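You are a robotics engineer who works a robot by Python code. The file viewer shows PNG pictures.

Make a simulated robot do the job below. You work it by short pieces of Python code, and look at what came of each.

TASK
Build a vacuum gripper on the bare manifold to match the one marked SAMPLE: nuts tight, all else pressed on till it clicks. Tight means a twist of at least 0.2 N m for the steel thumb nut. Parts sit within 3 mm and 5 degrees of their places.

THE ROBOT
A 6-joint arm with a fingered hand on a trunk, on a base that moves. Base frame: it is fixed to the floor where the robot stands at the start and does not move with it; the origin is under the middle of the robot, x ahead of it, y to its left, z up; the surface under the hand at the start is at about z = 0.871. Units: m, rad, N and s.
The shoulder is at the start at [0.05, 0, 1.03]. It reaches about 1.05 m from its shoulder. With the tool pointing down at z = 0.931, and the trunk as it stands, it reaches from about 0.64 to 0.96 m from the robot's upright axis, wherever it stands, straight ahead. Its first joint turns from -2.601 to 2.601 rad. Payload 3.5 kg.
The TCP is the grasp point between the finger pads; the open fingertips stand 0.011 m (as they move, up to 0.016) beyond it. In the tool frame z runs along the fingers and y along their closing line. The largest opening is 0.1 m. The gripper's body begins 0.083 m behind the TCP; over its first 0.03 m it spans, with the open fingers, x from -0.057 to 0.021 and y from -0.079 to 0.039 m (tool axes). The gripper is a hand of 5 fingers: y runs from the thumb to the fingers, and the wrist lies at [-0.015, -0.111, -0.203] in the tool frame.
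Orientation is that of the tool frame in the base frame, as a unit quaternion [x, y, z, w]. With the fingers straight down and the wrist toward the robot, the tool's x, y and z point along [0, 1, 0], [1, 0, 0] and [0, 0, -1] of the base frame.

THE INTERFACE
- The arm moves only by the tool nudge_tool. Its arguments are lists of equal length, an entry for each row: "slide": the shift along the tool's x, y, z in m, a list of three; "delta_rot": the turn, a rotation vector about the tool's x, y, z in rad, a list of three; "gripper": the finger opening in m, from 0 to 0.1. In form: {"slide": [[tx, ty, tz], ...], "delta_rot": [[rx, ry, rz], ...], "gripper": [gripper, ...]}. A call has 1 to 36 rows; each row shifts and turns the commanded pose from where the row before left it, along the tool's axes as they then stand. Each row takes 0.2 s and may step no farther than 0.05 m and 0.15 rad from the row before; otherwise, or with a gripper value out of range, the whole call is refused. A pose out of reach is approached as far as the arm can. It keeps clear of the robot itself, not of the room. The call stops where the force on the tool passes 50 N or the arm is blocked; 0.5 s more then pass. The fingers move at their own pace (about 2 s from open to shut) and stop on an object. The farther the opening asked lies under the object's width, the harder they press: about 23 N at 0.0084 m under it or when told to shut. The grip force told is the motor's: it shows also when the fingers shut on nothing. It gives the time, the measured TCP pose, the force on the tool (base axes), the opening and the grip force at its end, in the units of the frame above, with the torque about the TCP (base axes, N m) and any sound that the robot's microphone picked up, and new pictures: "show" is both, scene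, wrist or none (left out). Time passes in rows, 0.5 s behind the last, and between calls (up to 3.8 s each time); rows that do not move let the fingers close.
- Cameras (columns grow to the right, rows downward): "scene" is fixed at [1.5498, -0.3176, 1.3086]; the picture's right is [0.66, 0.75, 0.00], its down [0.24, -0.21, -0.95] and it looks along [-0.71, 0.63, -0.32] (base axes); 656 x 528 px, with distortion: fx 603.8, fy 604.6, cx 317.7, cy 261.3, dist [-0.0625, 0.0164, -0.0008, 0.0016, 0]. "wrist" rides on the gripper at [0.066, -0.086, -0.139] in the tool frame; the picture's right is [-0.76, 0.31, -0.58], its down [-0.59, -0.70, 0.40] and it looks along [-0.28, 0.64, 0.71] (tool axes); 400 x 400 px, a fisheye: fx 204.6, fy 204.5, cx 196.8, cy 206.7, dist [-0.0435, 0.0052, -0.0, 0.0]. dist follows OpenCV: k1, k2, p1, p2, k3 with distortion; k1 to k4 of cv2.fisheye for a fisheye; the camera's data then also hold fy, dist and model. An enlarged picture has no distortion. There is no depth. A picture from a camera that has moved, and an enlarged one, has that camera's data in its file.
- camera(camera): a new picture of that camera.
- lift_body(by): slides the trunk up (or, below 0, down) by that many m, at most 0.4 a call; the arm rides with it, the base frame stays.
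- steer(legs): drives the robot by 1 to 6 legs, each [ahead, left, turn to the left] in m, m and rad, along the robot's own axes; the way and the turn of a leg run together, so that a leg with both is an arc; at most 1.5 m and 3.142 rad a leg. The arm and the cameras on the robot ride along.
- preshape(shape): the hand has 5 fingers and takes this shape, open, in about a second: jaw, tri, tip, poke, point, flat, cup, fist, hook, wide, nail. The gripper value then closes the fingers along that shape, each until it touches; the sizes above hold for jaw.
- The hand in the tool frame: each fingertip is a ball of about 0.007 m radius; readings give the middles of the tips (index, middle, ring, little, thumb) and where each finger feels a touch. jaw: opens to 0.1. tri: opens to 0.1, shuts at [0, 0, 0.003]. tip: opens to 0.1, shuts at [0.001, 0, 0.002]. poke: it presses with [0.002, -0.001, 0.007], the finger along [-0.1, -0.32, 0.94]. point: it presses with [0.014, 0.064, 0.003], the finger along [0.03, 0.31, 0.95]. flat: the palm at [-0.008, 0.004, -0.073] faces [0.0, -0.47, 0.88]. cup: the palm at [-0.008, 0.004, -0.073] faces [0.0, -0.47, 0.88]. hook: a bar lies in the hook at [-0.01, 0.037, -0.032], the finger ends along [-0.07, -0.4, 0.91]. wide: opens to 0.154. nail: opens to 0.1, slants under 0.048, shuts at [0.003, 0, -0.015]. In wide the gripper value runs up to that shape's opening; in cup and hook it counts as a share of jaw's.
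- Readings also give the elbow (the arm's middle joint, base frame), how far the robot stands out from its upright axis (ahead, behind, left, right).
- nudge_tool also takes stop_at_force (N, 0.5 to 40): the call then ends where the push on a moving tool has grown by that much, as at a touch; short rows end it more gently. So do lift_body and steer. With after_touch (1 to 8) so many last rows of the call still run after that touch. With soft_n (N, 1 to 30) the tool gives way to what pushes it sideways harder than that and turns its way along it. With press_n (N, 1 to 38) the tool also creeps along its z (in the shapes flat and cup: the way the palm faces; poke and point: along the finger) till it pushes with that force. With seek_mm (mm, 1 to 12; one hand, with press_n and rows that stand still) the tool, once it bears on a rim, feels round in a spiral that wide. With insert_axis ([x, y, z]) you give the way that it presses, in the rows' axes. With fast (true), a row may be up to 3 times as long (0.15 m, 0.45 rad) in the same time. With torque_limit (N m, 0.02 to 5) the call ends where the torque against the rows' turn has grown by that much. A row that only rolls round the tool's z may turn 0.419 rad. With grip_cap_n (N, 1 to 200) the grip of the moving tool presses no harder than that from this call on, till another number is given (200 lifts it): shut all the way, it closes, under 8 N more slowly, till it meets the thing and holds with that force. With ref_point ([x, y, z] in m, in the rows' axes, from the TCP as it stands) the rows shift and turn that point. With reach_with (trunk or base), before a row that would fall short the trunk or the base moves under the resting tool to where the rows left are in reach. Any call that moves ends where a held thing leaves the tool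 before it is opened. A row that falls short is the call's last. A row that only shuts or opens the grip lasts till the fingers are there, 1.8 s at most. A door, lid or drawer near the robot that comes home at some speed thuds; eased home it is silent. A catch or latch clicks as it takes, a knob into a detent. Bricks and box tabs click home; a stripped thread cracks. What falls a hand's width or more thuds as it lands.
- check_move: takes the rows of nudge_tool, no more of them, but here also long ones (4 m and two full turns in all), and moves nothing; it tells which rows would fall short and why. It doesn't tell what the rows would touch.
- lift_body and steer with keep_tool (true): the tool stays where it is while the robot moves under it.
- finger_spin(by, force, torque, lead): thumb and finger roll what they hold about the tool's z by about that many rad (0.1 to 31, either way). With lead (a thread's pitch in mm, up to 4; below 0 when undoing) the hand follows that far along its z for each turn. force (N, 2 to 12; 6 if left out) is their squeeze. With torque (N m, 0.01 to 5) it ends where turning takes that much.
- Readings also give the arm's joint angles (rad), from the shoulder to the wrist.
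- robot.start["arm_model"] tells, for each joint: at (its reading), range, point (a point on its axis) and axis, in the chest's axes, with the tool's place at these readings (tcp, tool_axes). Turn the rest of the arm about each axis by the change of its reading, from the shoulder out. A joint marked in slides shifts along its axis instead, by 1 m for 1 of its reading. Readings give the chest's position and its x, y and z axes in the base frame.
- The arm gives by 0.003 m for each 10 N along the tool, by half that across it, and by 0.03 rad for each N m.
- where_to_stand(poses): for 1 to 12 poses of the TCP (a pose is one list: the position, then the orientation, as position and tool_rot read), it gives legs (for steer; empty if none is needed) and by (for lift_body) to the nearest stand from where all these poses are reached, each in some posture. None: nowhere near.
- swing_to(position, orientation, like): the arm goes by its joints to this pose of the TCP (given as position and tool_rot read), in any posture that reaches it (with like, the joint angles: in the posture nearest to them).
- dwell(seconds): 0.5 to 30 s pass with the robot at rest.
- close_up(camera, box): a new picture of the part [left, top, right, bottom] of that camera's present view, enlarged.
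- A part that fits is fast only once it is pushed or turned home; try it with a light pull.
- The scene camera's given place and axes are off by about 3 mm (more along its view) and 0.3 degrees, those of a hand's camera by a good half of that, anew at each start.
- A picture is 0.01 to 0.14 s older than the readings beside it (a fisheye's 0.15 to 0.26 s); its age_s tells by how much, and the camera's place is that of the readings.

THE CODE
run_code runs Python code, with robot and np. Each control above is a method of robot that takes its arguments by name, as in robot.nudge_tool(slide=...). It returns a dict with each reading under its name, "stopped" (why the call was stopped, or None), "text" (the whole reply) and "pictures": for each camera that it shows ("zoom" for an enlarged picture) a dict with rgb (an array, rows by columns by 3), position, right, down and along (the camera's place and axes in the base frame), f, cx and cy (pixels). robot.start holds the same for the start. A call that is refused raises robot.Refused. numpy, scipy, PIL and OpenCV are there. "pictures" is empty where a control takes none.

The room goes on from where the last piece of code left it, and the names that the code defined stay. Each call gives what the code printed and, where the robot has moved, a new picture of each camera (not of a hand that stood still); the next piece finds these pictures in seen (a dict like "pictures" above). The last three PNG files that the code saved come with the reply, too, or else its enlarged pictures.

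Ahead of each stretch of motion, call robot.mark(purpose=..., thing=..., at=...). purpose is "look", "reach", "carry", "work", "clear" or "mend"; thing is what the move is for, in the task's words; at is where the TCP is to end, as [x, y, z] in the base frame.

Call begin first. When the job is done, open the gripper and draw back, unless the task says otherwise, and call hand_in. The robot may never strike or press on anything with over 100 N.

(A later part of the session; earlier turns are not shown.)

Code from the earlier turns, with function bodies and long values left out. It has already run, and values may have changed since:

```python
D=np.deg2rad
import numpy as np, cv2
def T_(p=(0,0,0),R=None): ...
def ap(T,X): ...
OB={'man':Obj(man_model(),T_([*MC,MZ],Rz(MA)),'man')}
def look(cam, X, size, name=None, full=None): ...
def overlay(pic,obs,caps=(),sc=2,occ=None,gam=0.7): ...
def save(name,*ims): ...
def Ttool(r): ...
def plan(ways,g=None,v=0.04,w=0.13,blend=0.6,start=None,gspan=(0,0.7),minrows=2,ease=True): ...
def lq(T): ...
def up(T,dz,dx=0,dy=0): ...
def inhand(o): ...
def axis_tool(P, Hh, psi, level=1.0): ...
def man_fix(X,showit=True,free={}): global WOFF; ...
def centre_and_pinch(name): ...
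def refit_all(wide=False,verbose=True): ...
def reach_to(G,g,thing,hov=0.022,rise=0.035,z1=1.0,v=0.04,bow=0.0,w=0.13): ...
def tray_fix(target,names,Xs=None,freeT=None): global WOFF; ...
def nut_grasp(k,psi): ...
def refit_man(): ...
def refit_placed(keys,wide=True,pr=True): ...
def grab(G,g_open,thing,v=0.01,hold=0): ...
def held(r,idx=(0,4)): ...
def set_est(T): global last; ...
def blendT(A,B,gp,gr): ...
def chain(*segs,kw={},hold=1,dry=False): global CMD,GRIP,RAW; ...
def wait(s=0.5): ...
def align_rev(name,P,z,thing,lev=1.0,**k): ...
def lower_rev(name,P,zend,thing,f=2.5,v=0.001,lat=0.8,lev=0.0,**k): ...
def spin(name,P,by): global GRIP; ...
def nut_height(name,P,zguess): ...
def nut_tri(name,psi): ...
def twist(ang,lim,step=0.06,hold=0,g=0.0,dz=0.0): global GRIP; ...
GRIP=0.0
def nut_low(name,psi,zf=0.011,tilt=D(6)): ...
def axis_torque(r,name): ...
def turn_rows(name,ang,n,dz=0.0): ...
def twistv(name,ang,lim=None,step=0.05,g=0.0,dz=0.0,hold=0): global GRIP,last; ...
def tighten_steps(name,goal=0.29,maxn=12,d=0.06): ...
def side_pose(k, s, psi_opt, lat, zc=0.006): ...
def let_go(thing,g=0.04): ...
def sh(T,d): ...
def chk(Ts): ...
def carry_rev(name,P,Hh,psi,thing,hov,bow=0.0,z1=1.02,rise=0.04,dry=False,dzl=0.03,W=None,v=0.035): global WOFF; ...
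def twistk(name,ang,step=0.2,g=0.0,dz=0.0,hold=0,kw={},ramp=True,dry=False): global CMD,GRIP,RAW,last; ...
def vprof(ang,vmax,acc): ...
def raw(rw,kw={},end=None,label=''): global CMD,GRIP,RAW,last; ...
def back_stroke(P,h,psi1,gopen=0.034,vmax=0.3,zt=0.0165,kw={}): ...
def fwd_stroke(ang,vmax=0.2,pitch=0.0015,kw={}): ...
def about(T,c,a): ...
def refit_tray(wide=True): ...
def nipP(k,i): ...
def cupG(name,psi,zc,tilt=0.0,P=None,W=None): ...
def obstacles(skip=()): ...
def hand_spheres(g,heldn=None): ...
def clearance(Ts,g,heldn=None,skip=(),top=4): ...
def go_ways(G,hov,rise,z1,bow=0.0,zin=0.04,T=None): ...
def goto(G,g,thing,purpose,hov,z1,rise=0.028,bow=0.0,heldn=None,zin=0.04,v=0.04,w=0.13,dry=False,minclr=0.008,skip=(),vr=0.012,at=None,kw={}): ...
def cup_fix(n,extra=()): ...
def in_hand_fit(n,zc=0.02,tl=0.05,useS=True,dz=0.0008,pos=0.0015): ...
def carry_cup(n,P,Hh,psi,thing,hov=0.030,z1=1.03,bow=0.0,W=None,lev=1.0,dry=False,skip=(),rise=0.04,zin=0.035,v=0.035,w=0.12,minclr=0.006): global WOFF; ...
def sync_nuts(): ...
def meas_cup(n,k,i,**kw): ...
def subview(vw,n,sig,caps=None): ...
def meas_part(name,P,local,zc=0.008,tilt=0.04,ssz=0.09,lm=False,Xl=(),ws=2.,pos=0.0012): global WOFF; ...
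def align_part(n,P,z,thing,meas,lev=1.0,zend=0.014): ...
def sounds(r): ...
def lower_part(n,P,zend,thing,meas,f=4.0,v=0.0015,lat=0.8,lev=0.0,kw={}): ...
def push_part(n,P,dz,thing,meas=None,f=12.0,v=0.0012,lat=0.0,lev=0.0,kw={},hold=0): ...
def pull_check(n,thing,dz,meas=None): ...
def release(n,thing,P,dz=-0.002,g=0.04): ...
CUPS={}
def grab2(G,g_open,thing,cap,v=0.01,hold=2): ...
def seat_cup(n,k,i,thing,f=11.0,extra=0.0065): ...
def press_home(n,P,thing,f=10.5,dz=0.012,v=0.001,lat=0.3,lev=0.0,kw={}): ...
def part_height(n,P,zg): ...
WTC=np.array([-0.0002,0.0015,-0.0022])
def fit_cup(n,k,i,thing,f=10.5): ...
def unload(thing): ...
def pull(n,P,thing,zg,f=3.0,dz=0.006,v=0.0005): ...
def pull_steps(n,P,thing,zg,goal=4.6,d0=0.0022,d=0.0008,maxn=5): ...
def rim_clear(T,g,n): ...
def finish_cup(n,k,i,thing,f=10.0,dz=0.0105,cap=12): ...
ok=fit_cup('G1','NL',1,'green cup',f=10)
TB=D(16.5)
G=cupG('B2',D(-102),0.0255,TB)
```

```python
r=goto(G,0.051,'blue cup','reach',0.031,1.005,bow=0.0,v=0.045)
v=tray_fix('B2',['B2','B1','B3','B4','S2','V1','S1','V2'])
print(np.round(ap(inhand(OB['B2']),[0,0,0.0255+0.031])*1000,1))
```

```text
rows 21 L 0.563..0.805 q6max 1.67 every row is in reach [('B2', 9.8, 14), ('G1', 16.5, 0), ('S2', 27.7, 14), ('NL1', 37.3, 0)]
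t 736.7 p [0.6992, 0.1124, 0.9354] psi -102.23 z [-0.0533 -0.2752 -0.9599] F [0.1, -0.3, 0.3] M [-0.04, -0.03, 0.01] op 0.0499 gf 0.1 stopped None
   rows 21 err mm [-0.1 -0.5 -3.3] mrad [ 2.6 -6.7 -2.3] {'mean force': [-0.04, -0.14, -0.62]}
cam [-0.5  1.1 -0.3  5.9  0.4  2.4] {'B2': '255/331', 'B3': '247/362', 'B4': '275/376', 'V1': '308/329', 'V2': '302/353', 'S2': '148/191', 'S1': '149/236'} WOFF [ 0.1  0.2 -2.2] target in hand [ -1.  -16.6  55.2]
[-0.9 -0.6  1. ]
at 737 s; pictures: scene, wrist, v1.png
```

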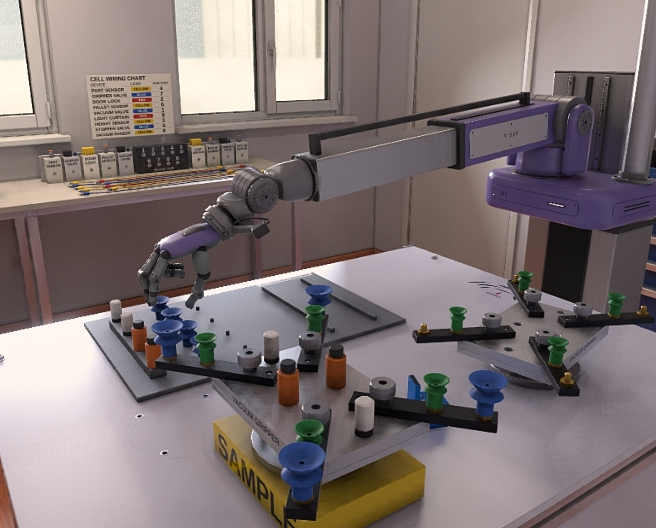

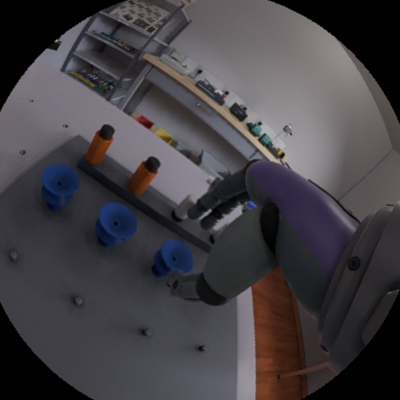

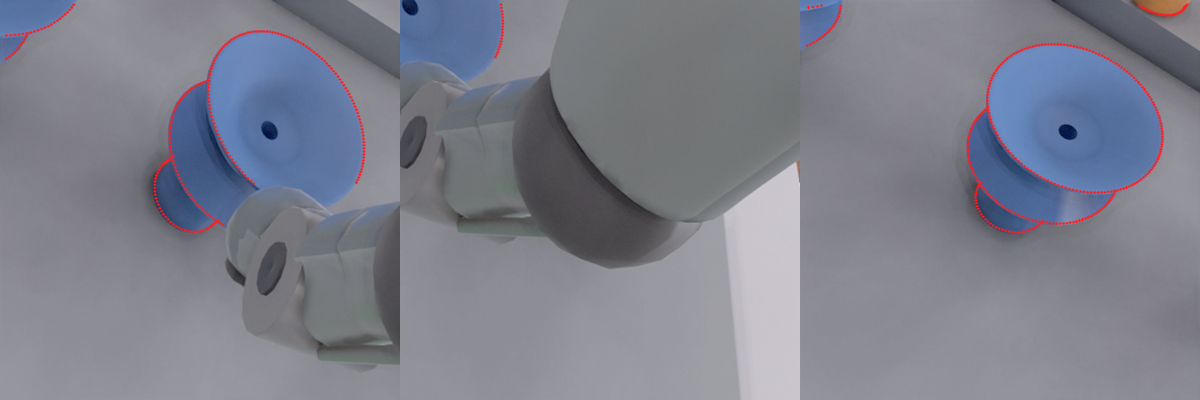

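```python
G=cupG('B2',D(-102),0.0258,TB); print(lq(G))
r=grab2(G,0.051,'blue cup',10,hold=3); print(held(r,(0,1,4)),r['fingertips'])
Hh=in_hand_fit('B2',tl=0.07)
```

```text
(np.float64(0.80780039601942), np.float64(0.5056297658885416))
t 740.3 p [0.6999, 0.1123, 0.9072] psi -102.23 z [-0.0533 -0.2752 -0.9599] F [-0.5, 0.9, 0.4] M [0.02, -0.02, -0.02] op 0.0283 gf 8.8 stopped None
   rows 9 err mm [ 0.9 -1.9 -0.8] mrad [ 2.6 -6.7 -2.3] {'mean force': [0.09, 0.37, 0.1], 'touch': [[0.007, 0.0149, -0.0018], [-0.0067, 0.0139, 0.0036], None, None, [-0.0007, -0.0188, 0.0026]]}
True [[0.0074, 0.0198, 0.0039], [-0.0093, 0.0182, 0.0031], [-0.0235, -0.019, -0.0491], [-0.0311, -0.0182, -0.0604], [0.0001, -0.0236, 0.0033]]
cem [   1.8    2.6    0.6 -114.7   39.6    0. ] {'W': '153/159', 'S': '158/304'} in hand [ 0.3 -6.4 26.4] [1.1 9.4] world tilt [2.4 6.6] z 0.8785
at 740 s; pictures: scene, wrist, v1.png
```

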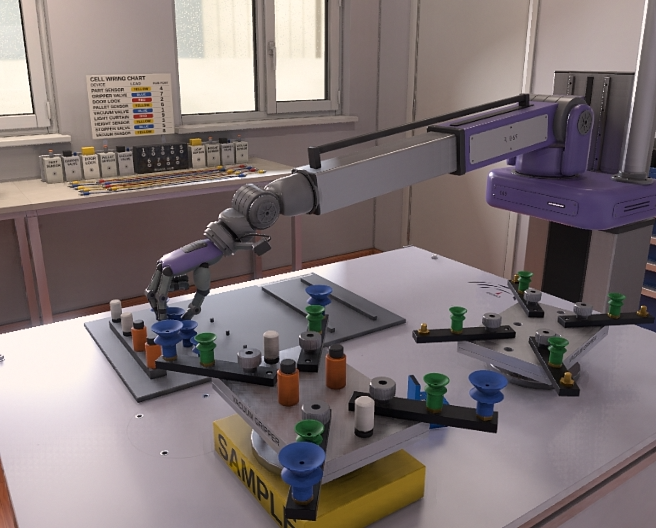

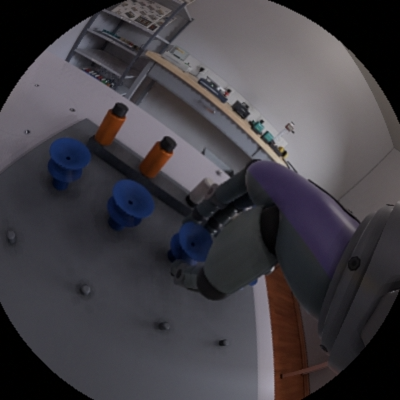

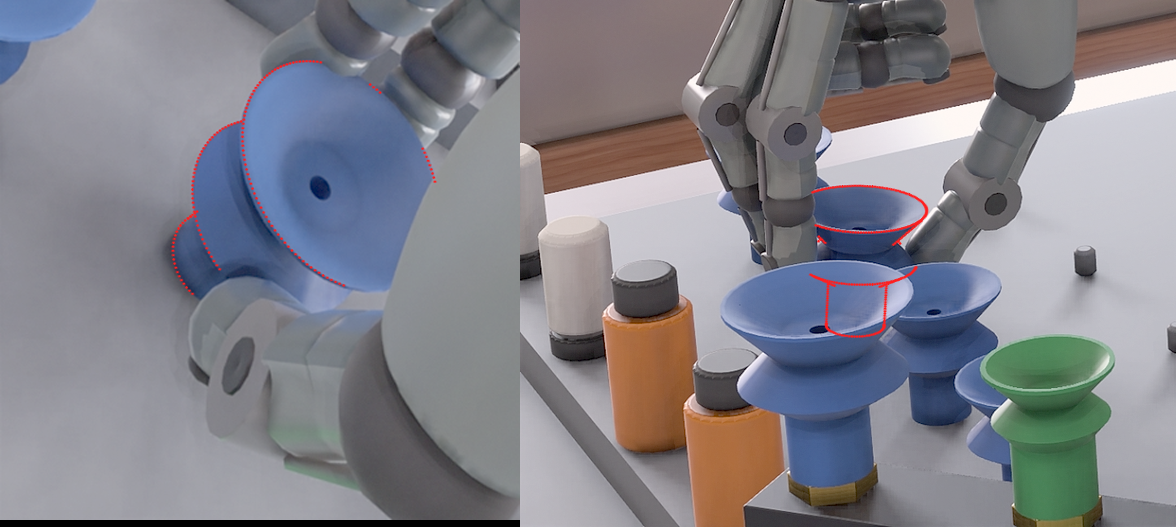

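```python
for ps in (-110,-120):
    carry_cup('B2',nipP('FR',2),Hh,D(ps),'blue cup',hov=0.031,z1=1.035,bow=0.10,skip=(('FR',2),),W=np.array([0.0027,0.0012,-0.002]),lev=0.8,v=0.04,dry=True);
```

```text
rows 26 L 0.635..0.807 q6max 1.18 every row is in reach [('G4', 17.1, 17), ('FR', 18.7, 18), ('G3', 32.1, 12), ('FR1', 33.4, 18)]
rows 26 L 0.641..0.807 q6max 1.30 every row is in reach [('G4', 16.6, 17), ('FR', 18.7, 18), ('G3', 32.0, 12), ('FR1', 32.8, 18)]
at 740 s; pictures: scene, wrist
```

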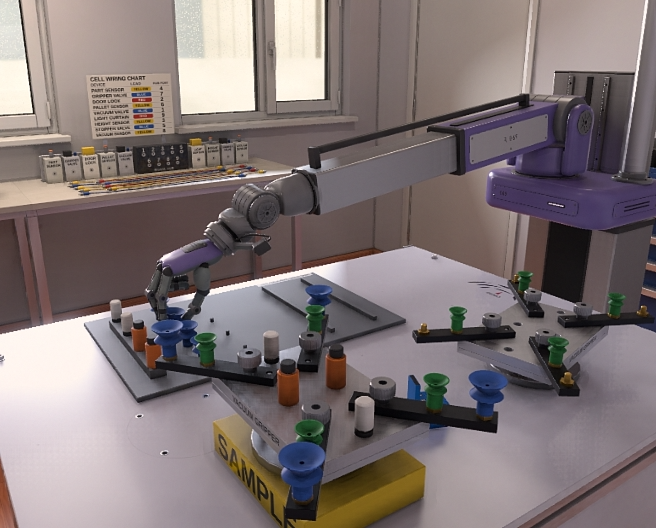

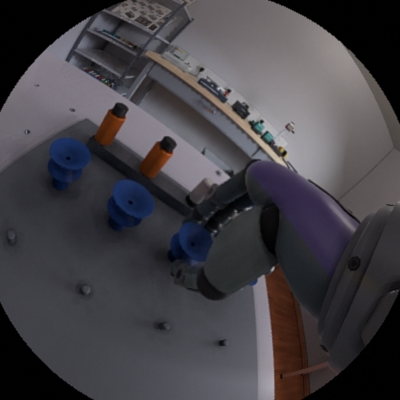

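```python
r=carry_cup('B2',nipP('FR',2),Hh,D(-114),'blue cup',hov=0.031,z1=1.035,bow=0.10,skip=(('FR',2),),W=np.array([0.0027,0.0012,-0.002]),lev=0.8,v=0.04)
print(held(last,(0,1,4)),last['fingertips'])
v2,vs=meas_cup('B2','FR',2,tilt=0.07,pos=0.0015)
```

```text
rows 26 L 0.637..0.807 q6max 1.23 every row is in reach [('G4', 16.9, 17), ('FR', 18.7, 18), ('G3', 32.0, 12), ('FR1', 33.2, 18)]
t 745.6 p [1.2727, 0.3253, 0.9896] psi -113.99 z [-0.0449 -0.1251 -0.9911] F [0.8, -0.8, -0.5] M [0.0, -0.01, 0.05] op 0.0275 gf 10.5 stopped None
   rows 26 err mm [ 2.   1.9 -0.4] mrad [1.7 5.  0.5] {'mean force': [-0.01, -0.68, -0.5], 'touch': [[0.007, 0.015, -0.0019], [-0.0061, 0.0138, 0.0028], None, None, [-0.0002, -0.0181, 0.0029]]}
True [[0.0087, 0.0184, 0.0027], [-0.0093, 0.0182, 0.0031], [-0.0234, -0.0201, -0.0539], [-0.0322, -0.0172, -0.0628], [0.0004, -0.0227, 0.0029]]
cem [-0.3 -0.9 -1.5 -5.6 19.2  0. ] inl {'W': '85/137', 'S': '180/247'} lm 3120/4183 loc 244/290 Wg [ 3.5  2.1 -2.7] WOFF [ 3.7  2.3 -2.1]
offset mm [ 1.24  0.94 29.43] tilt deg [ 0.88 -0.96] in hand [ 0.1 -5.2 27.8] [2.  8.1]
at 746 s; pictures: scene, wrist, v1.png
```

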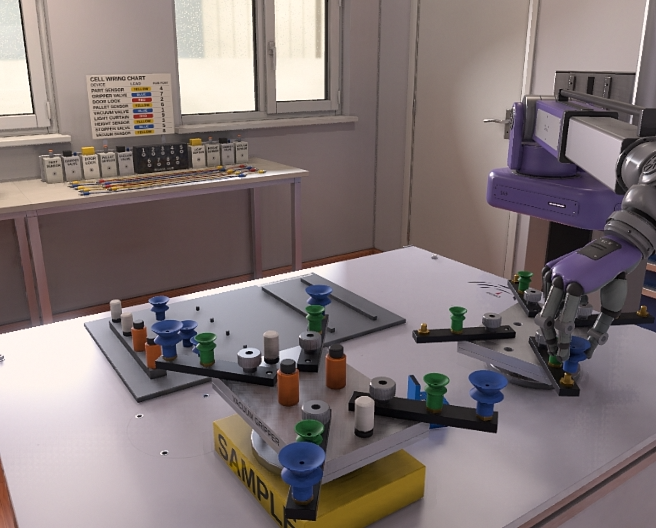

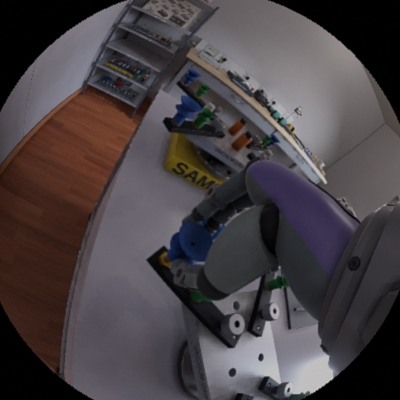

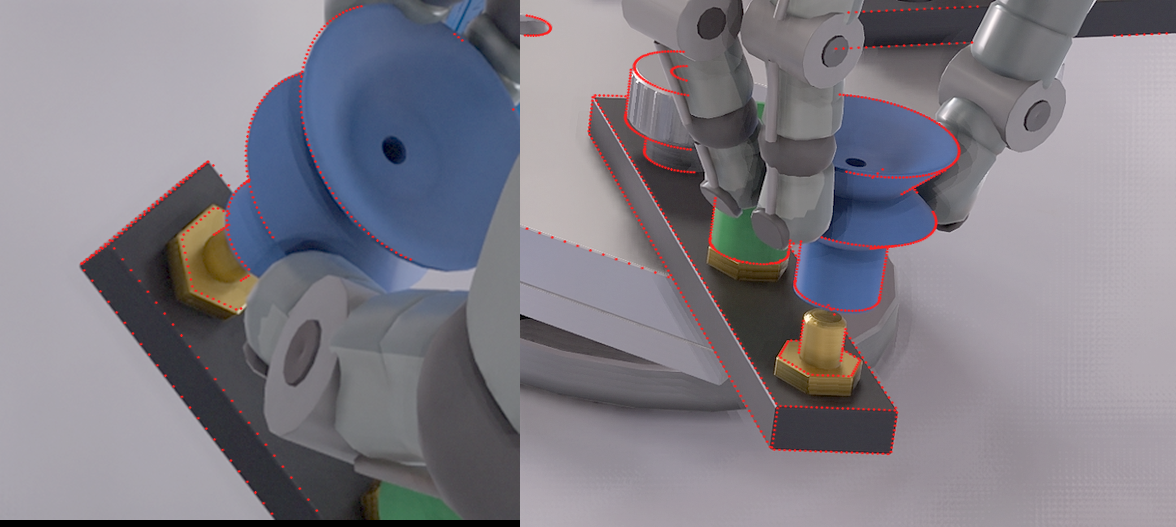

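```python
n='B2'; k='FR'; i=2; P=nipP(k,i)
align_part(n,P,0.0250,'blue cup',lambda:meas_cup(n,k,i),lev=0.8); e=OB[n].T[:3,3]-P
if np.hypot(*e[:2])<0.0018:
    lower_part(n,P,0.0165,'blue cup',lambda:meas_cup(n,k,i,pos=0.0015),f=5.0,v=0.0015,lat=0.7,lev=0.5)
```

```text
t 746.5 p [1.269, 0.3242, 0.9837] psi -114.07 z [-0.0298 -0.1405 -0.9896] F [-0.2, -0.6, -0.3] M [-0.01, 0.02, -0.01] op 0.0275 gf 10.2 stopped None
   rows 4 err mm [-1.1  0.4 -1.6] mrad [-0.7  0.9  1.7] {'mean force': [0.02, -0.08, -0.29], 'touch': [[0.007, 0.0149, -0.0023], [-0.0058, 0.0142, 0.0033], None, None, [0.0003, -0.0184, 0.0027]]}
[0.0087, 0.0184, 0.0027] [-0.0093, 0.0182, 0.0031] [0.0004, -0.0227, 0.0029]
cem [ -0.    0.2   0.3 -17.1  -7.9  -0. ] inl {'W': '110/127', 'S': '164/247'} lm 2972/3978 loc 215/247 Wg [ 3.   1.8 -2.9] WOFF [ 3.2  2.  -2.4]
offset mm [-0.65 -0.36 24.58] tilt deg [-0.09  0.59] in hand [ 0.3 -5.1 27.5] [1.4 7.5]
t 748.2 p [1.2717, 0.325, 0.9762] psi -114.07 z [-0.0298 -0.1405 -0.9896] F [0.4, -0.5, 1.8] M [0.03, -0.01, -0.03] op 0.0273 gf 10.9 stopped None
   rows 7 err mm [ 1.4  1.  -0.7] mrad [-5.7 -0.1  1.3] {'touch': [[0.0079, 0.0146, -0.0022], [-0.0075, 0.0136, 0.0028], None, None, [-0.0003, -0.0178, 0.0024]]}
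[0.0087, 0.0184, 0.0027] [-0.0086, 0.0174, 0.0043] [0.0004, -0.0227, 0.0029]
cem [-0.2 -0.1 -1.1 26.2 -1.6  0. ] inl {'W': '105/126', 'S': '147/249'} lm 2954/3910 loc 173/189 Wg [ 3.1  0.9 -1.6] WOFF [ 3.3  1.1 -1.2]
offset mm [ 0.31 -0.89 16.78] tilt deg [-0.06  0.48] in hand [ 0.4 -5.2 28.3] [1.4 7.4]
at 748 s; pictures: scene, wrist, v1.png
```

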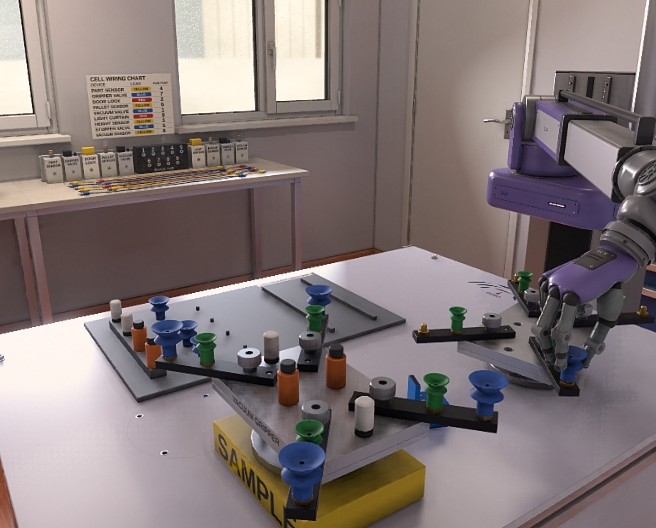

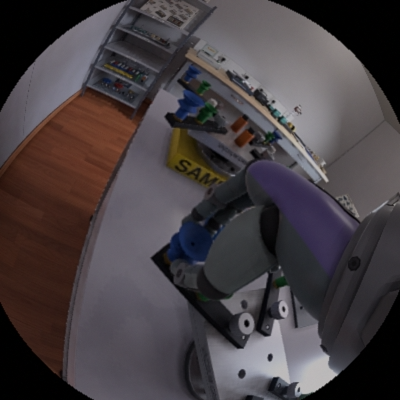

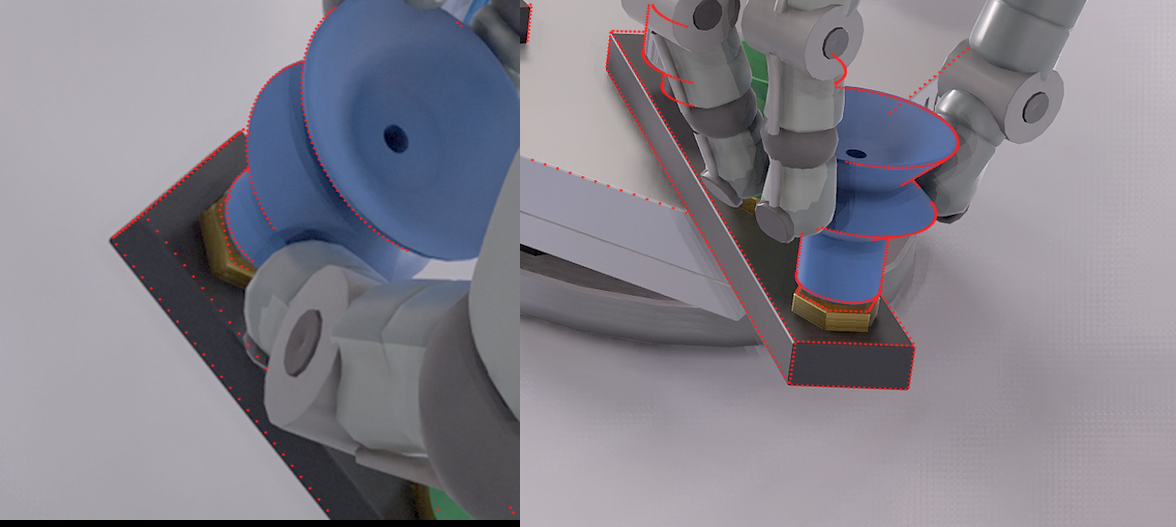

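```python
r=press_home(n,P,'blue cup',f=9.5,dz=0.0105,kw=dict(grip_cap_n=13)); z=part_height(n,P,0.014)
if r.get('heard') and z<0.0149:
    ok=pull_steps(n,P,'blue cup',0.014,d0=0.0018+0.0004*max(0,last['ft_force'][2] if last['stopped'] else 0)); print(ok)
```

```text
t 750.9 p [1.2708, 0.3229, 0.9727] psi -114.07 z [-0.0294 -0.1385 -0.9899] F [0.3, 0.9, 1.5] M [0.13, -0.04, 0.03] op 0.0273 gf 12.2 stopped stopped in row 11: the force on the tool changed by as much as was asked; the commanded pose now lies on the row's line, as far along as the tool got
   rows 11 err mm [ 0.2 -1.6  6.5] mrad [-2.3 -0.5  0.9] {'touch': [[0.0067, 0.0149, -0.0022], [-0.0073, 0.0132, 0.0023], None, None, [-0.0003, -0.0179, 0.0026]], 'heard': 'snap'}
[0.0091, 0.0189, 0.0036] [-0.009, 0.0164, 0.0027] [0.0004, -0.0227, 0.0029] HEARD snap
offset [ 0.22 -0.5  14.77] tilt [ 0.8 -0.7] [[237, 183]]
t 751.8 p [1.2707, 0.3228, 0.9729] psi -114.06 z [-0.0282 -0.1327 -0.9908] F [2.1, 2.5, 0.0] M [0.09, -0.03, 0.02] op 0.0273 gf 13.2 stopped None
   rows 4 err mm [-0.1 -0.1 -2.2] mrad [ 4.2 -1.6  0.7] {'mean force': [1.87, 2.47, -0.04], 'touch': [[0.0071, 0.015, -0.0018], [-0.0071, 0.0126, 0.0013], None, None, [0.0005, -0.018, 0.0037]]}
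t 752.5 p [1.2708, 0.3228, 0.9732] psi -114.06 z [-0.0282 -0.1327 -0.9908] F [0.1, 1.9, -3.2] M [0.05, -0.03, 0.03] op 0.027 gf 13.2 stopped None
   rows 3 err mm [ 0.  -0.1 -2.7] mrad [ 4.2 -1.6  0.7] {'mean force': [0.99, 1.56, -3.15], 'touch': [[0.0069, 0.0152, -0.0012], [-0.0072, 0.0133, 0.0022], None, None, [0.0, -0.0184, 0.003]]}
t 753.2 p [1.27, 0.3233, 0.9737] psi -113.94 z [-0.028  -0.1328 -0.9907] F [2.6, 1.8, -6.8] M [0.1, -0.02, 0.02] op 0.027 gf 12.4 stopped None
   rows 3 err mm [-0.8  0.4 -3. ] mrad [ 4.2 -1.4  2.6] {'mean force': [2.0, 1.62, -5.88], 'touch': [[0.0071, 0.0148, -0.0017], [-0.0072, 0.0136, 0.002], None, None, [-0.0003, -0.0181, 0.0029]]}
offset [-0.   -0.18 14.6 ] tilt [ 0.8 -0.9] [[246, 179]]
pull ok -5.88 z 14.6 None
True
at 753 s; pictures: scene, wrist, v1.png
```

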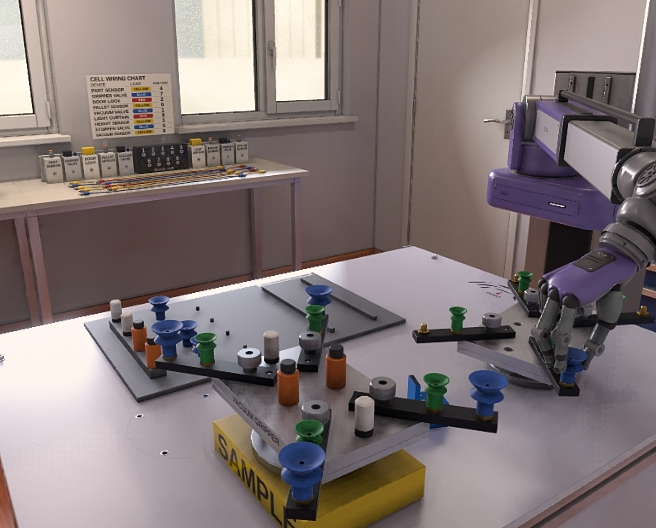

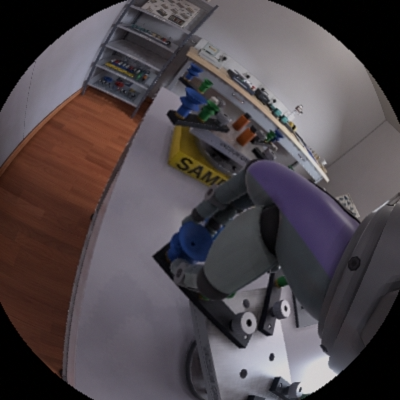

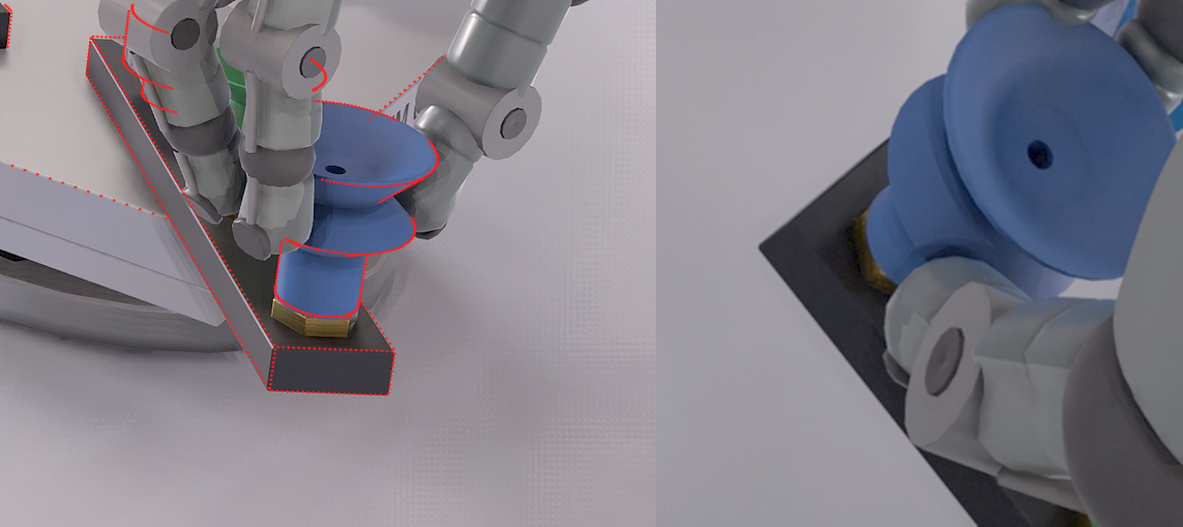

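```python
WOFF=np.array([0.0033,0.0019,-0.0022]); OB[n].T=T_(P+[0,0,0.0145]); Tq=up(Ttool(last),-0.003)
print(rim_clear(Tq,0.048,n),clearance([Tq],0.048,skip=(n,(k,i)),top=3))
release('B2','blue cup',P+[0,0,0.0145],dz=-0.003,g=0.048); CUPS['B2']=('FR',2)
z=part_height(n,P,0.0145); OB[n].T=T_(P+[0,0,0.0145])
WOFF=np.array([0.0,0.0006,-0.0022]); TB=D(17.3); G=cupG('B1',D(-106),0.0258,TB); print(lq(G))
r=goto(G,0.051,'blue cup','reach',0.031,1.025,rise=0.034,bow=0.10,v=0.045,dry=True)
```

```text
[9.7 9.8 2.9] [('G4', np.float64(19.2), 0), ('FR', np.float64(19.7), 0), ('FR1', np.float64(34.1), 0)]
t 755.1 p [1.2711, 0.3235, 0.9732] psi -113.95 z [-0.0312 -0.1382 -0.9899] F [0.4, 0.3, -0.4] M [0.04, 0.0, -0.02] op 0.0487 gf 0.0 stopped None
   rows 2 err mm [ 0.3  0.6 -0.5] mrad [-1.2  1.8  2.5] {}
offset [-0.01 -0.17 14.6 ] tilt [ 0.8 -1.2] [[321, 252]]
(np.float64(0.8074565149550949), np.float64(0.49091358025653403))
rows 25 L 0.625..0.804 q6max 1.22 every row is in reach [('B1', 9.6, 17), ('B2', 18.9, 0), ('G4', 24.8, 0), ('S1', 27.3, 17)]
at 755 s; pictures: scene, wrist, v1.png
```

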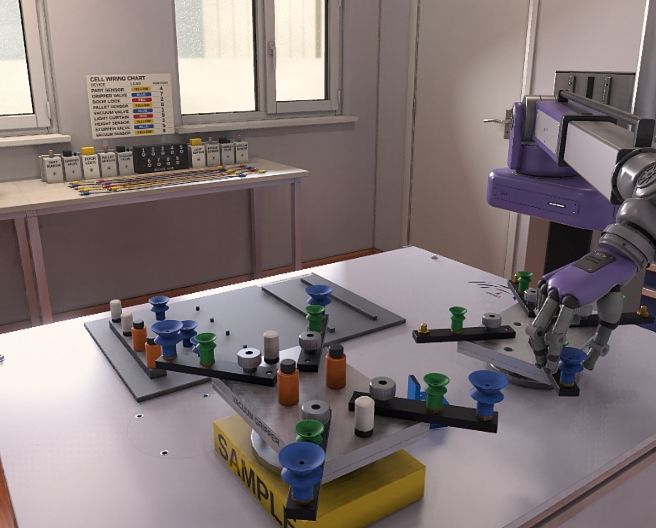

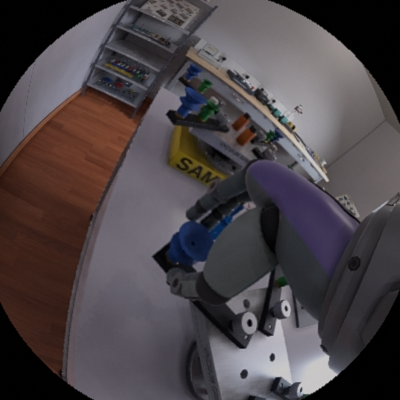

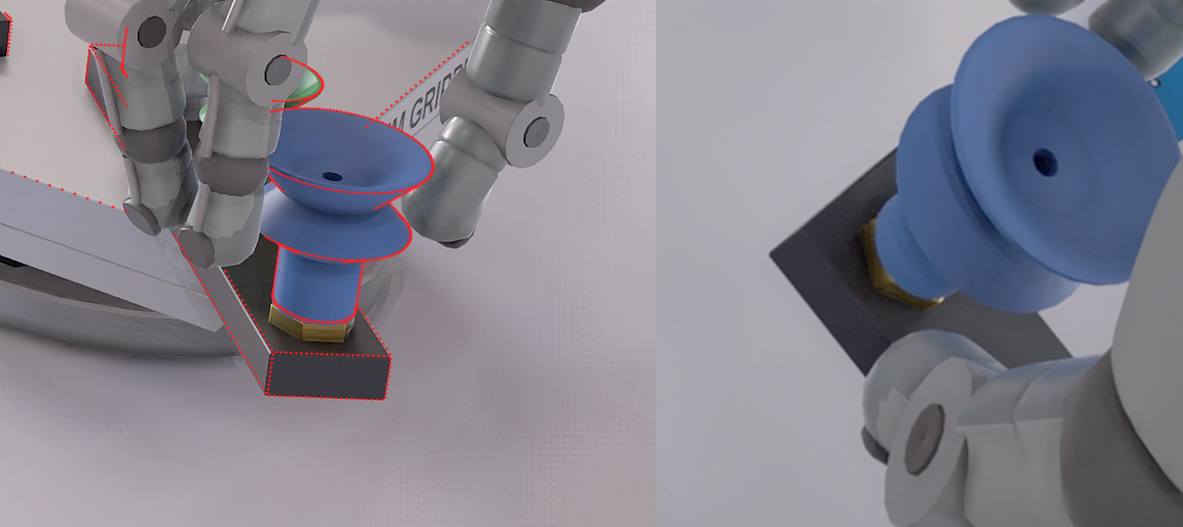

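```python
def goto(G,g,thing,purpose,hov,z1,rise=0.028,bow=0.0,heldn=None,zin=0.04,v=0.04,w=0.13,dry=False,minclr=0.008,skip=(),vr=0.012,at=None,kw={},ty=0.0):
    T=Ttool(last); yh=T[:3,1]*[1,1,0]; yh/=np.linalg.norm(yh); T1=sh(up(T,rise*0.75),ty*yh); ways=go_ways(G,hov,rise*0.6,z1,bow,zin,T=T1)
    first=[sh(up(T,0.002),0.7*ty*yh),T1] if ty else [T1]
    segs=((first,None,dict(v=vr,ease=False,blend=0.05)),(ways,g,dict(v=v,w=w,blend=0.5,gspan=(0.2,0.8),ease=True)))
    import io,contextlib
    buf=io.StringIO()
    with contextlib.redirect_stdout(buf): Ts=chain(*segs,hold=3,dry=True)
    n0=len(plan(first,None,v=vr,ease=False)[0]); gg=max(GRIP,g or 0,0.03 if heldn else 0)
    last0=dict(last); set_est(Ts[n0]); cl=clearance(Ts[n0+1:],gg,heldn,skip=tuple(skip)+((heldn,) if heldn else ())); globals()['last']=last0
    print(buf.getvalue().strip(),[(k,float(x),j) for k,x,j in cl])
    if dry: return Ts
    assert cl[0][1]>=minclr*1000,'too close'
    robot.mark(purpose=purpose,thing=thing,at=[float(x) for x in (G[:3,3] if at is None else at)])
    return chain(*segs,hold=3,kw=kw)
W1=WOFF.copy()
r=goto(G,0.051,'blue cup','reach',0.031,1.025,rise=0.034,bow=0.10,v=0.045,ty=-0.003)
v=tray_fix('B1',['B1','B3','B4','S2','V1','S1','V2'])
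e=ap(inhand(OB['B1']),[0,0,0.0258+0.031]); print(np.round(e*1000,1))
if np.hypot(*e[:2])<0.004 and np.linalg.norm(WOFF-W1)<0.003:
    G=cupG('B1',D(-106),0.0258,TB); print(lq(G))
    r=grab2(G,0.051,'blue cup',10,hold=3); print(held(r,(0,1,4)),r['fingertips'])
    Hh=in_hand_fit('B1',tl=0.07)
```

```text
rows 25 L 0.624..0.804 q6max 1.23 every row is in reach [('B1', 9.6, 17), ('B2', 20.2, 0), ('G4', 25.5, 0), ('S1', 27.3, 17)]
t 761.0 p [0.6363, 0.1235, 0.9381] psi -106.25 z [-0.0837 -0.2779 -0.957 ] F [-0.2, 0.4, -0.1] M [-0.02, 0.01, -0.01] op 0.0502 gf 0.0 stopped None
   rows 25 err mm [-0.2  0.8 -1. ] mrad [ 7.9  0.3 -5.2] {'mean force': [-0.11, -0.05, 0.12]}
cam [ 0.1 -0.6 -0.8  2.1 -3.5  1.5] {'B1': '223/312', 'B3': '359/424', 'B4': '232/289', 'V1': '369/389', 'S2': '177/256', 'V2': '295/329', 'S1': '162/208'} WOFF [-0.1  1.1 -1.7] target in hand [  0.2 -15.7  57.5]
[0.2 1.1 3.2]
(np.float64(0.8080839266692507), np.float64(0.48948007093048684))
t 765.0 p [0.6357, 0.1222, 0.9068] psi -105.85 z [-0.0755 -0.2849 -0.9556] F [-0.3, 0.1, 0.7] M [0.03, 0.0, 0.02] op 0.0253 gf 10.4 stopped None
   rows 10 err mm [-1.   0.  -0.8] mrad [ 1.4 -5.6  4.2] {'mean force': [0.22, -0.01, 0.07], 'touch': [[0.0065, 0.0136, -0.0019], [-0.0071, 0.0128, 0.0016], None, None, [0.0001, -0.0181, 0.0027]]}
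True [[0.0088, 0.0182, 0.004], [-0.0084, 0.0168, 0.0042], [-0.0232, -0.0202, -0.0515], [-0.0315, -0.0172, -0.0611], [-0.0005, -0.0244, 0.0031]]
cem [   0.9    3.9    0.4 -163.1   58.2   -0. ] {'W': '125/151', 'S': '260/299'} in hand [-0.3 -5.9 26.7] [0.4 7.3] world tilt [3.  9.4] z 0.8784
at 765 s; pictures: scene, wrist, v1.png
```

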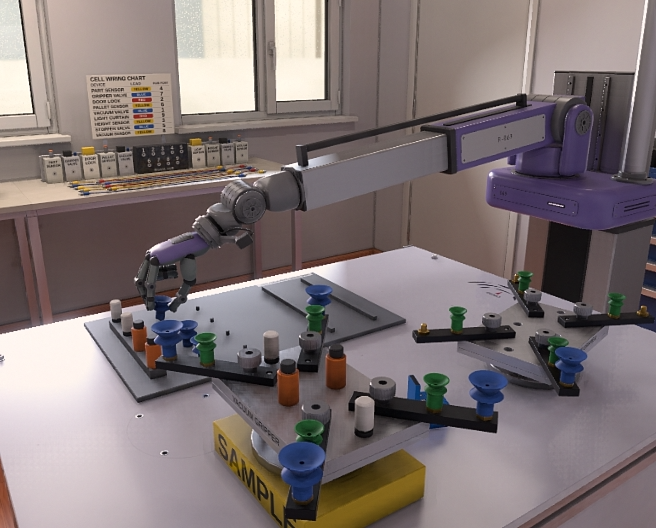

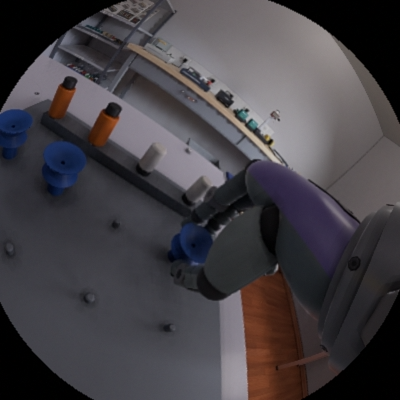

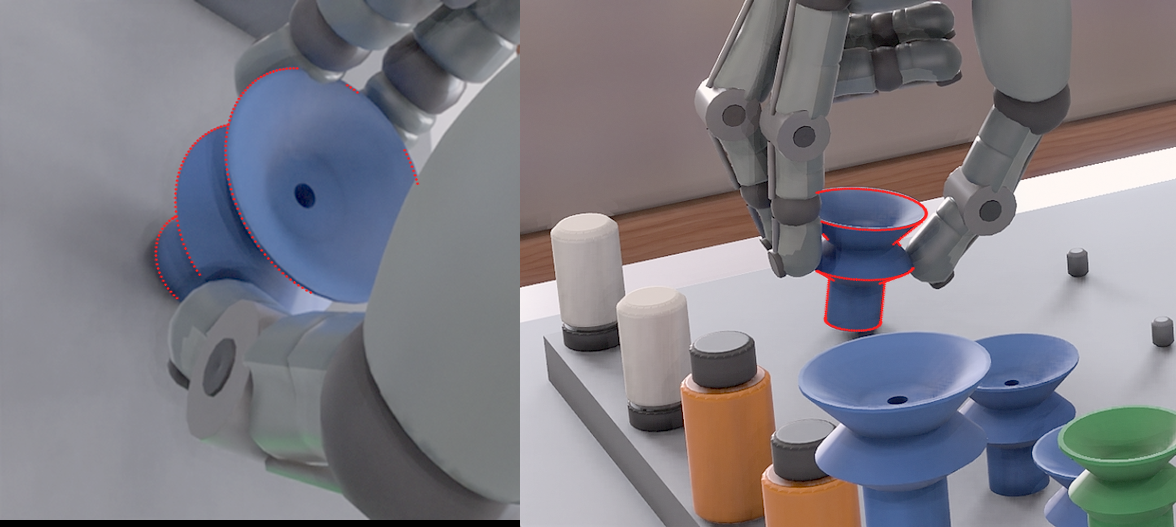

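```python
W1=np.array([0.0035,0.0035,-0.002]); W0=WOFF.copy()
for ps in (-35,-45,-55,-175):
    try:
        carry_cup('B1',nipP('FL',2),Hh,D(ps),'blue cup',hov=0.031,z1=1.04,bow=0.03,skip=(('FL',2),),W=W1,lev=1.0,v=0.045,dry=True)
        WOFF=W1.copy(); Tq=axis_tool(nipP('FL',2)+[0,0,0.012],Hh,D(ps)); l0=dict(last); set_est(Tq); print(ps,lq(Tq),clearance([Tq],0.05,skip=(('FL',2),),top=3)); last=l0; WOFF=W0.copy()
    except Exception as e: print(ps,e)
```

```text
rows 27 L 0.494..0.807 q6max 0.92 every row is in reach [('G2', 11.6, 18), ('FL', 18.9, 19), ('FL1', 31.6, 18), ('N1', 43.5, 16)]
-35 (np.float64(0.5052667752722949), np.float64(0.799284257516658)) [('G2', np.float64(15.2), 0), ('FL', np.float64(19.4), 0), ('FL1', np.float64(36.0), 0)]
rows 27 L 0.488..0.807 q6max 0.88 every row is in reach [('G2', 11.2, 18), ('FL', 18.9, 19), ('FL1', 31.1, 18), ('N1', 43.1, 16)]
-45 (np.float64(0.49806347204872176), np.float64(0.7557405741667726)) [('G2', np.float64(15.1), 0), ('FL', np.float64(19.2), 0), ('FL1', np.float64(35.8), 0)]
rows 27 L 0.485..0.807 q6max 0.88 every row is in reach [('G2', 10.9, 18), ('FL', 18.9, 19), ('FL1', 30.6, 18), ('N1', 42.9, 16)]
-55 (np.float64(0.4959156053448048), np.float64(0.7604619868940813)) [('G2', np.float64(15.4), 0), ('FL', np.float64(18.4), 0), ('FL1', np.float64(32.0), 0)]
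rows 27 L 0.605..0.807 q6max 2.10 would fall short: row 22, 23 (row 22: joint 5 at its end (1 is at the shoulder); short by 0.042 m and 0.07 rad; no clear posture reaches the last pose from here; it does with the base -0.071 m ahead and 0.071 to the left; it does with the tool turned by [0.017, -0.262, 0.0] rad about the base axes; with reach_with the robot looks for a place from which the rows are in reach) [('G2', 10.9, 18), ('FL', 18.9, 19), ('FL1', 30.1, 19), ('N1', 44.7, 16)]
-175 (np.float64(0.7090439248280473), np.float64(2.078256442730514)) [('G2', np.float64(7.5), 0), ('FL', np.float64(16.9), 0), ('FL1', np.float64(20.1), 0)]
at 765 s; pictures: scene, wrist
```

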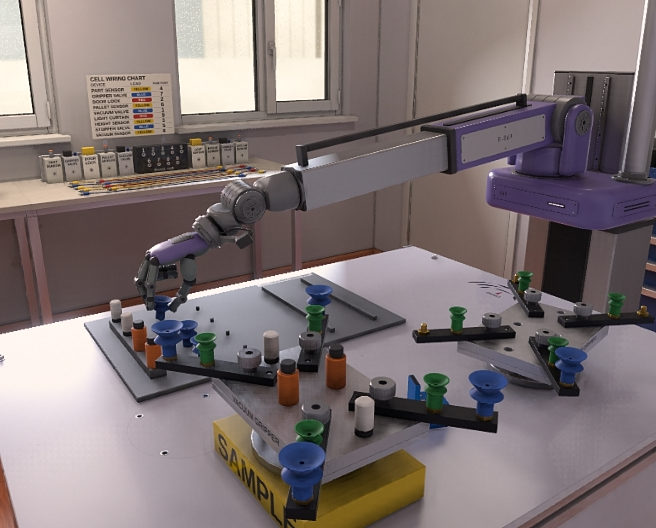

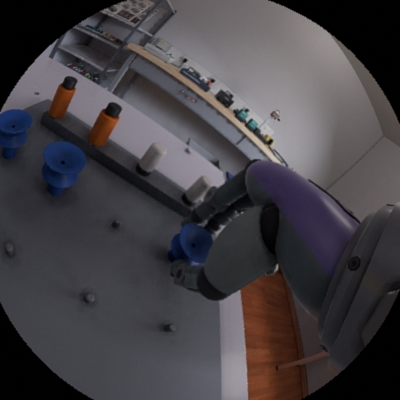

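```python
r=carry_cup('B1',nipP('FL',2),Hh,D(-35),'blue cup',hov=0.031,z1=1.045,bow=0.03,skip=(('FL',2),),W=W1,lev=1.0,v=0.045,zin=0.055)
print(held(last,(0,1,4)),last['fingertips'])
v2,vs=meas_cup('B1','FL',2,tilt=0.05,pos=0.0015,lm=True)
```

```text
rows 28 L 0.495..0.807 q6max 0.93 every row is in reach [('G2', 17.5, 19), ('FL', 18.9, 20), ('FL1', 32.6, 20), ('N1', 49.2, 17)]
t 771.5 p [1.2536, 0.6068, 0.9892] psi -34.90 z [ 0.1082 -0.065  -0.992 ] F [0.1, 0.2, -0.7] M [-0.02, 0.04, 0.01] op 0.0252 gf 9.7 stopped None
   rows 28 err mm [ 0.6 -0.6 -1. ] mrad [ 2.9 -0.1  2.5] {'mean force': [0.15, -0.03, -0.17], 'touch': [[0.0073, 0.0139, -0.0027], [-0.0066, 0.0128, 0.0035], None, None, [-0.0008, -0.0191, 0.0025]]}
True [[0.009, 0.0168, 0.0034], [-0.0079, 0.0167, 0.004], [-0.0225, -0.0183, -0.0549], [-0.0327, -0.0167, -0.0636], [-0.0008, -0.0245, 0.0033]]
cem [-0.1 -0.4 -0.3 -3.9  5.9  0. ] inl {'W': '124/138', 'S': '184/238'} lm 5079/6337 loc 242/283 Wg [ 4.3  3.7 -2. ] WOFF [ 4.4  3.5 -2.6]
offset mm [ 0.84 -0.3  29.76] tilt deg [-0.22 -0.33] in hand [-0.5 -6.2 26.8] [-0.   7.3]
at 772 s; pictures: scene, wrist, v1.png, v2.png
```

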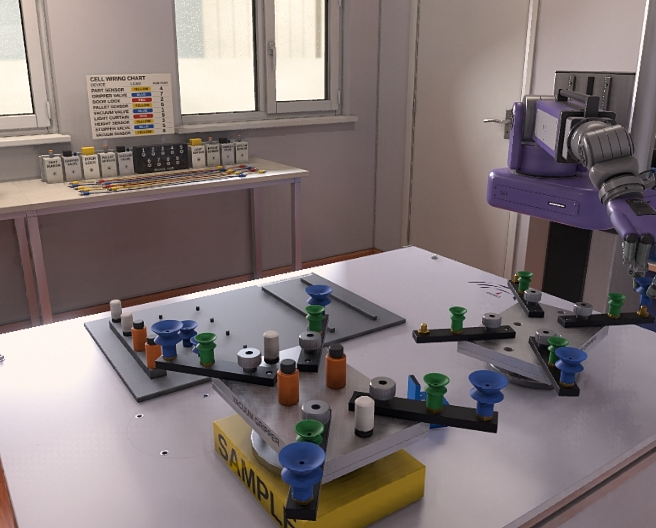

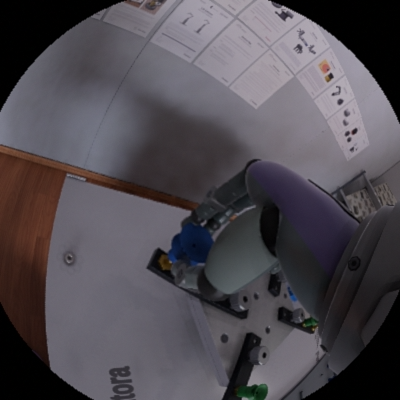

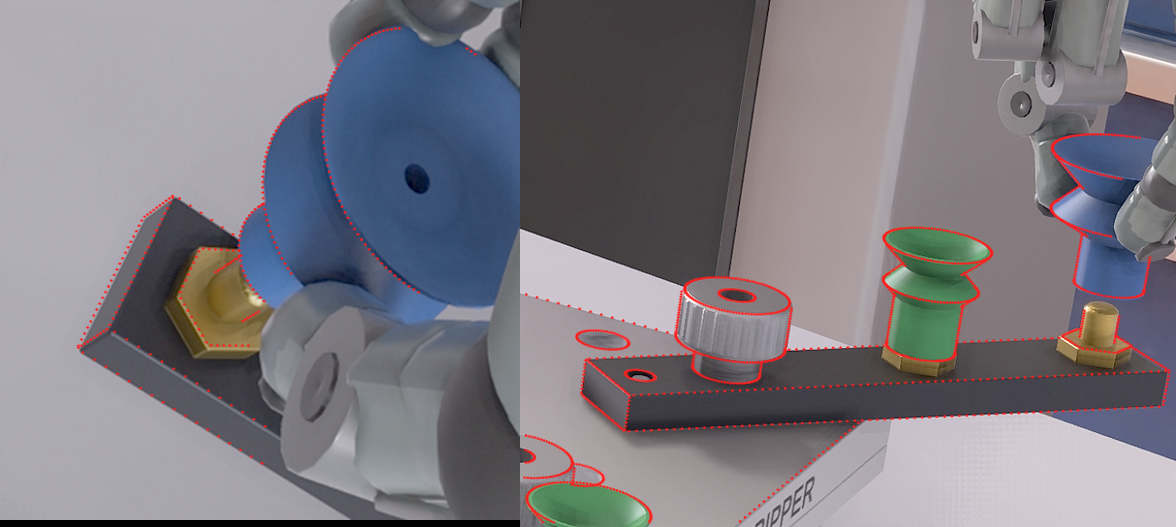

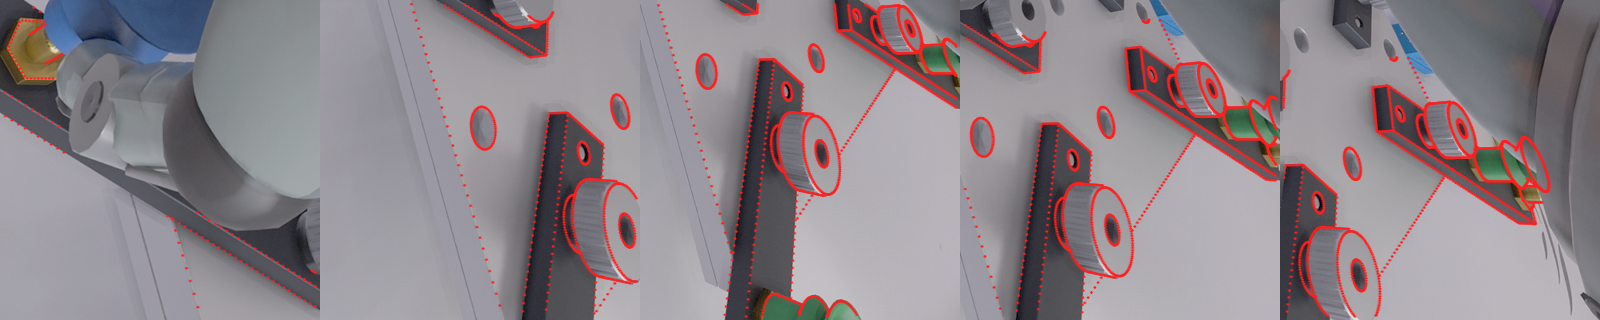

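```python
ZS={'G':0.0142,'B':0.0146}
def finish_cup(n,k,i,thing,f=9.5,dz=0.0105,cap=13):
    P=nipP(k,i); zs=ZS[n[0]]
    lower_part(n,P,0.0165,thing,lambda:meas_cup(n,k,i,pos=0.0015),f=5.0,v=0.0015,lat=0.7,lev=0.5)
    z=OB[n].T[2,3]-P[2]
    if z>0.0205: print('not on the barb'); return False
    r=press_home(n,P,thing,f=f,dz=dz,kw=dict(grip_cap_n=cap)); z=part_height(n,P,zs)
    if not r.get('heard') or z>zs+0.0008: print('no snap'); return False
    return pull_steps(n,P,thing,zs,d0=0.0018+0.0004*max(0,last['ft_force'][2] if last['stopped'] else 0))
n='B1'; k='FL'; i=2; P=nipP(k,i)
ok=finish_cup(n,k,i,'blue cup'); print(ok)
```

```text
t 774.3 p [1.2531, 0.6088, 0.9745] psi -34.86 z [ 0.1003 -0.0714 -0.9924] F [0.4, 0.1, -0.5] M [0.01, -0.02, 0.0] op 0.0244 gf 9.9 stopped None
   rows 11 err mm [ 0.3  1.4 -1.9] mrad [-1.3  5.9  1.2] {'touch': [[0.0072, 0.0144, -0.0014], [-0.0058, 0.0129, 0.0024], None, None, [0.0008, -0.0175, 0.003]]}
[0.0079, 0.0178, 0.0034] [-0.0079, 0.0167, 0.004] [0.0013, -0.0236, 0.0024]
cem [ 0.3  0.3 -0.5 13.  -7.  -0. ] inl {'W': '117/135', 'S': '190/238'} lm 3941/5549 loc 118/135 Wg [ 3.7  3.4 -1.9] WOFF [ 3.7  3.5 -2. ]
offset mm [ 0.04  0.62 16.25] tilt deg [-0.64 -0.45] in hand [ 0.1 -6.1 27.2] [-0.6  7. ]
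t 776.3 p [1.2524, 0.6069, 0.9739] psi -34.86 z [ 0.1003 -0.0714 -0.9924] F [2.0, 1.8, 1.3] M [0.04, 0.06, 0.01] op 0.0247 gf 13.4 stopped stopped in row 8: the force on the tool changed by as much as was asked; the commanded pose now lies on the row's line, as far along as the tool got
   rows 11 err mm [-0.4 -0.7  8.4] mrad [-1.   4.4  0.9] {'touch': [[0.0071, 0.014, -0.0008], [-0.0057, 0.0128, 0.0036], None, None, [-0.0002, -0.0181, 0.0031]], 'heard': 'snap'}
[0.0079, 0.0178, 0.0034] [-0.0079, 0.0167, 0.004] [0.0002, -0.0228, 0.0034] HEARD snap
offset [ 0.01 -0.24 14.74] tilt [ 0.1 -0.9] [[234, 201]]
t 777.2 p [1.2523, 0.6068, 0.9743] psi -34.87 z [ 0.0994 -0.0697 -0.9926] F [1.4, 2.8, -1.8] M [0.02, 0.06, 0.01] op 0.0246 gf 12.8 stopped None
   rows 4 err mm [-0.1 -0.1 -1.9] mrad [1.1 4.  0.7] {'mean force': [1.82, 1.66, -2.09], 'touch': [[0.0071, 0.014, -0.0015], [-0.0056, 0.0126, 0.0032], None, None, [0.0, -0.0178, 0.0028]]}
t 777.9 p [1.2526, 0.6068, 0.9737] psi -34.87 z [ 0.0994 -0.0697 -0.9926] F [-0.1, -0.2, -6.0] M [0.02, 0.08, 0.05] op 0.0247 gf 12.9 stopped None
   rows 3 err mm [ 0.2 -0.1 -3.3] mrad [1.1 4.  0.7] {'mean force': [0.24, 0.82, -5.65], 'touch': [[0.0069, 0.0141, -0.0006], [-0.0062, 0.0124, 0.0033], None, None, [-0.0005, -0.0178, 0.0032]]}
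offset [-0.1   0.03 14.61] tilt [ 0.2 -1. ] [[249, 214]]
pull ok -5.65 z 14.61 None
True
at 778 s; pictures: scene, wrist, v1.png
```

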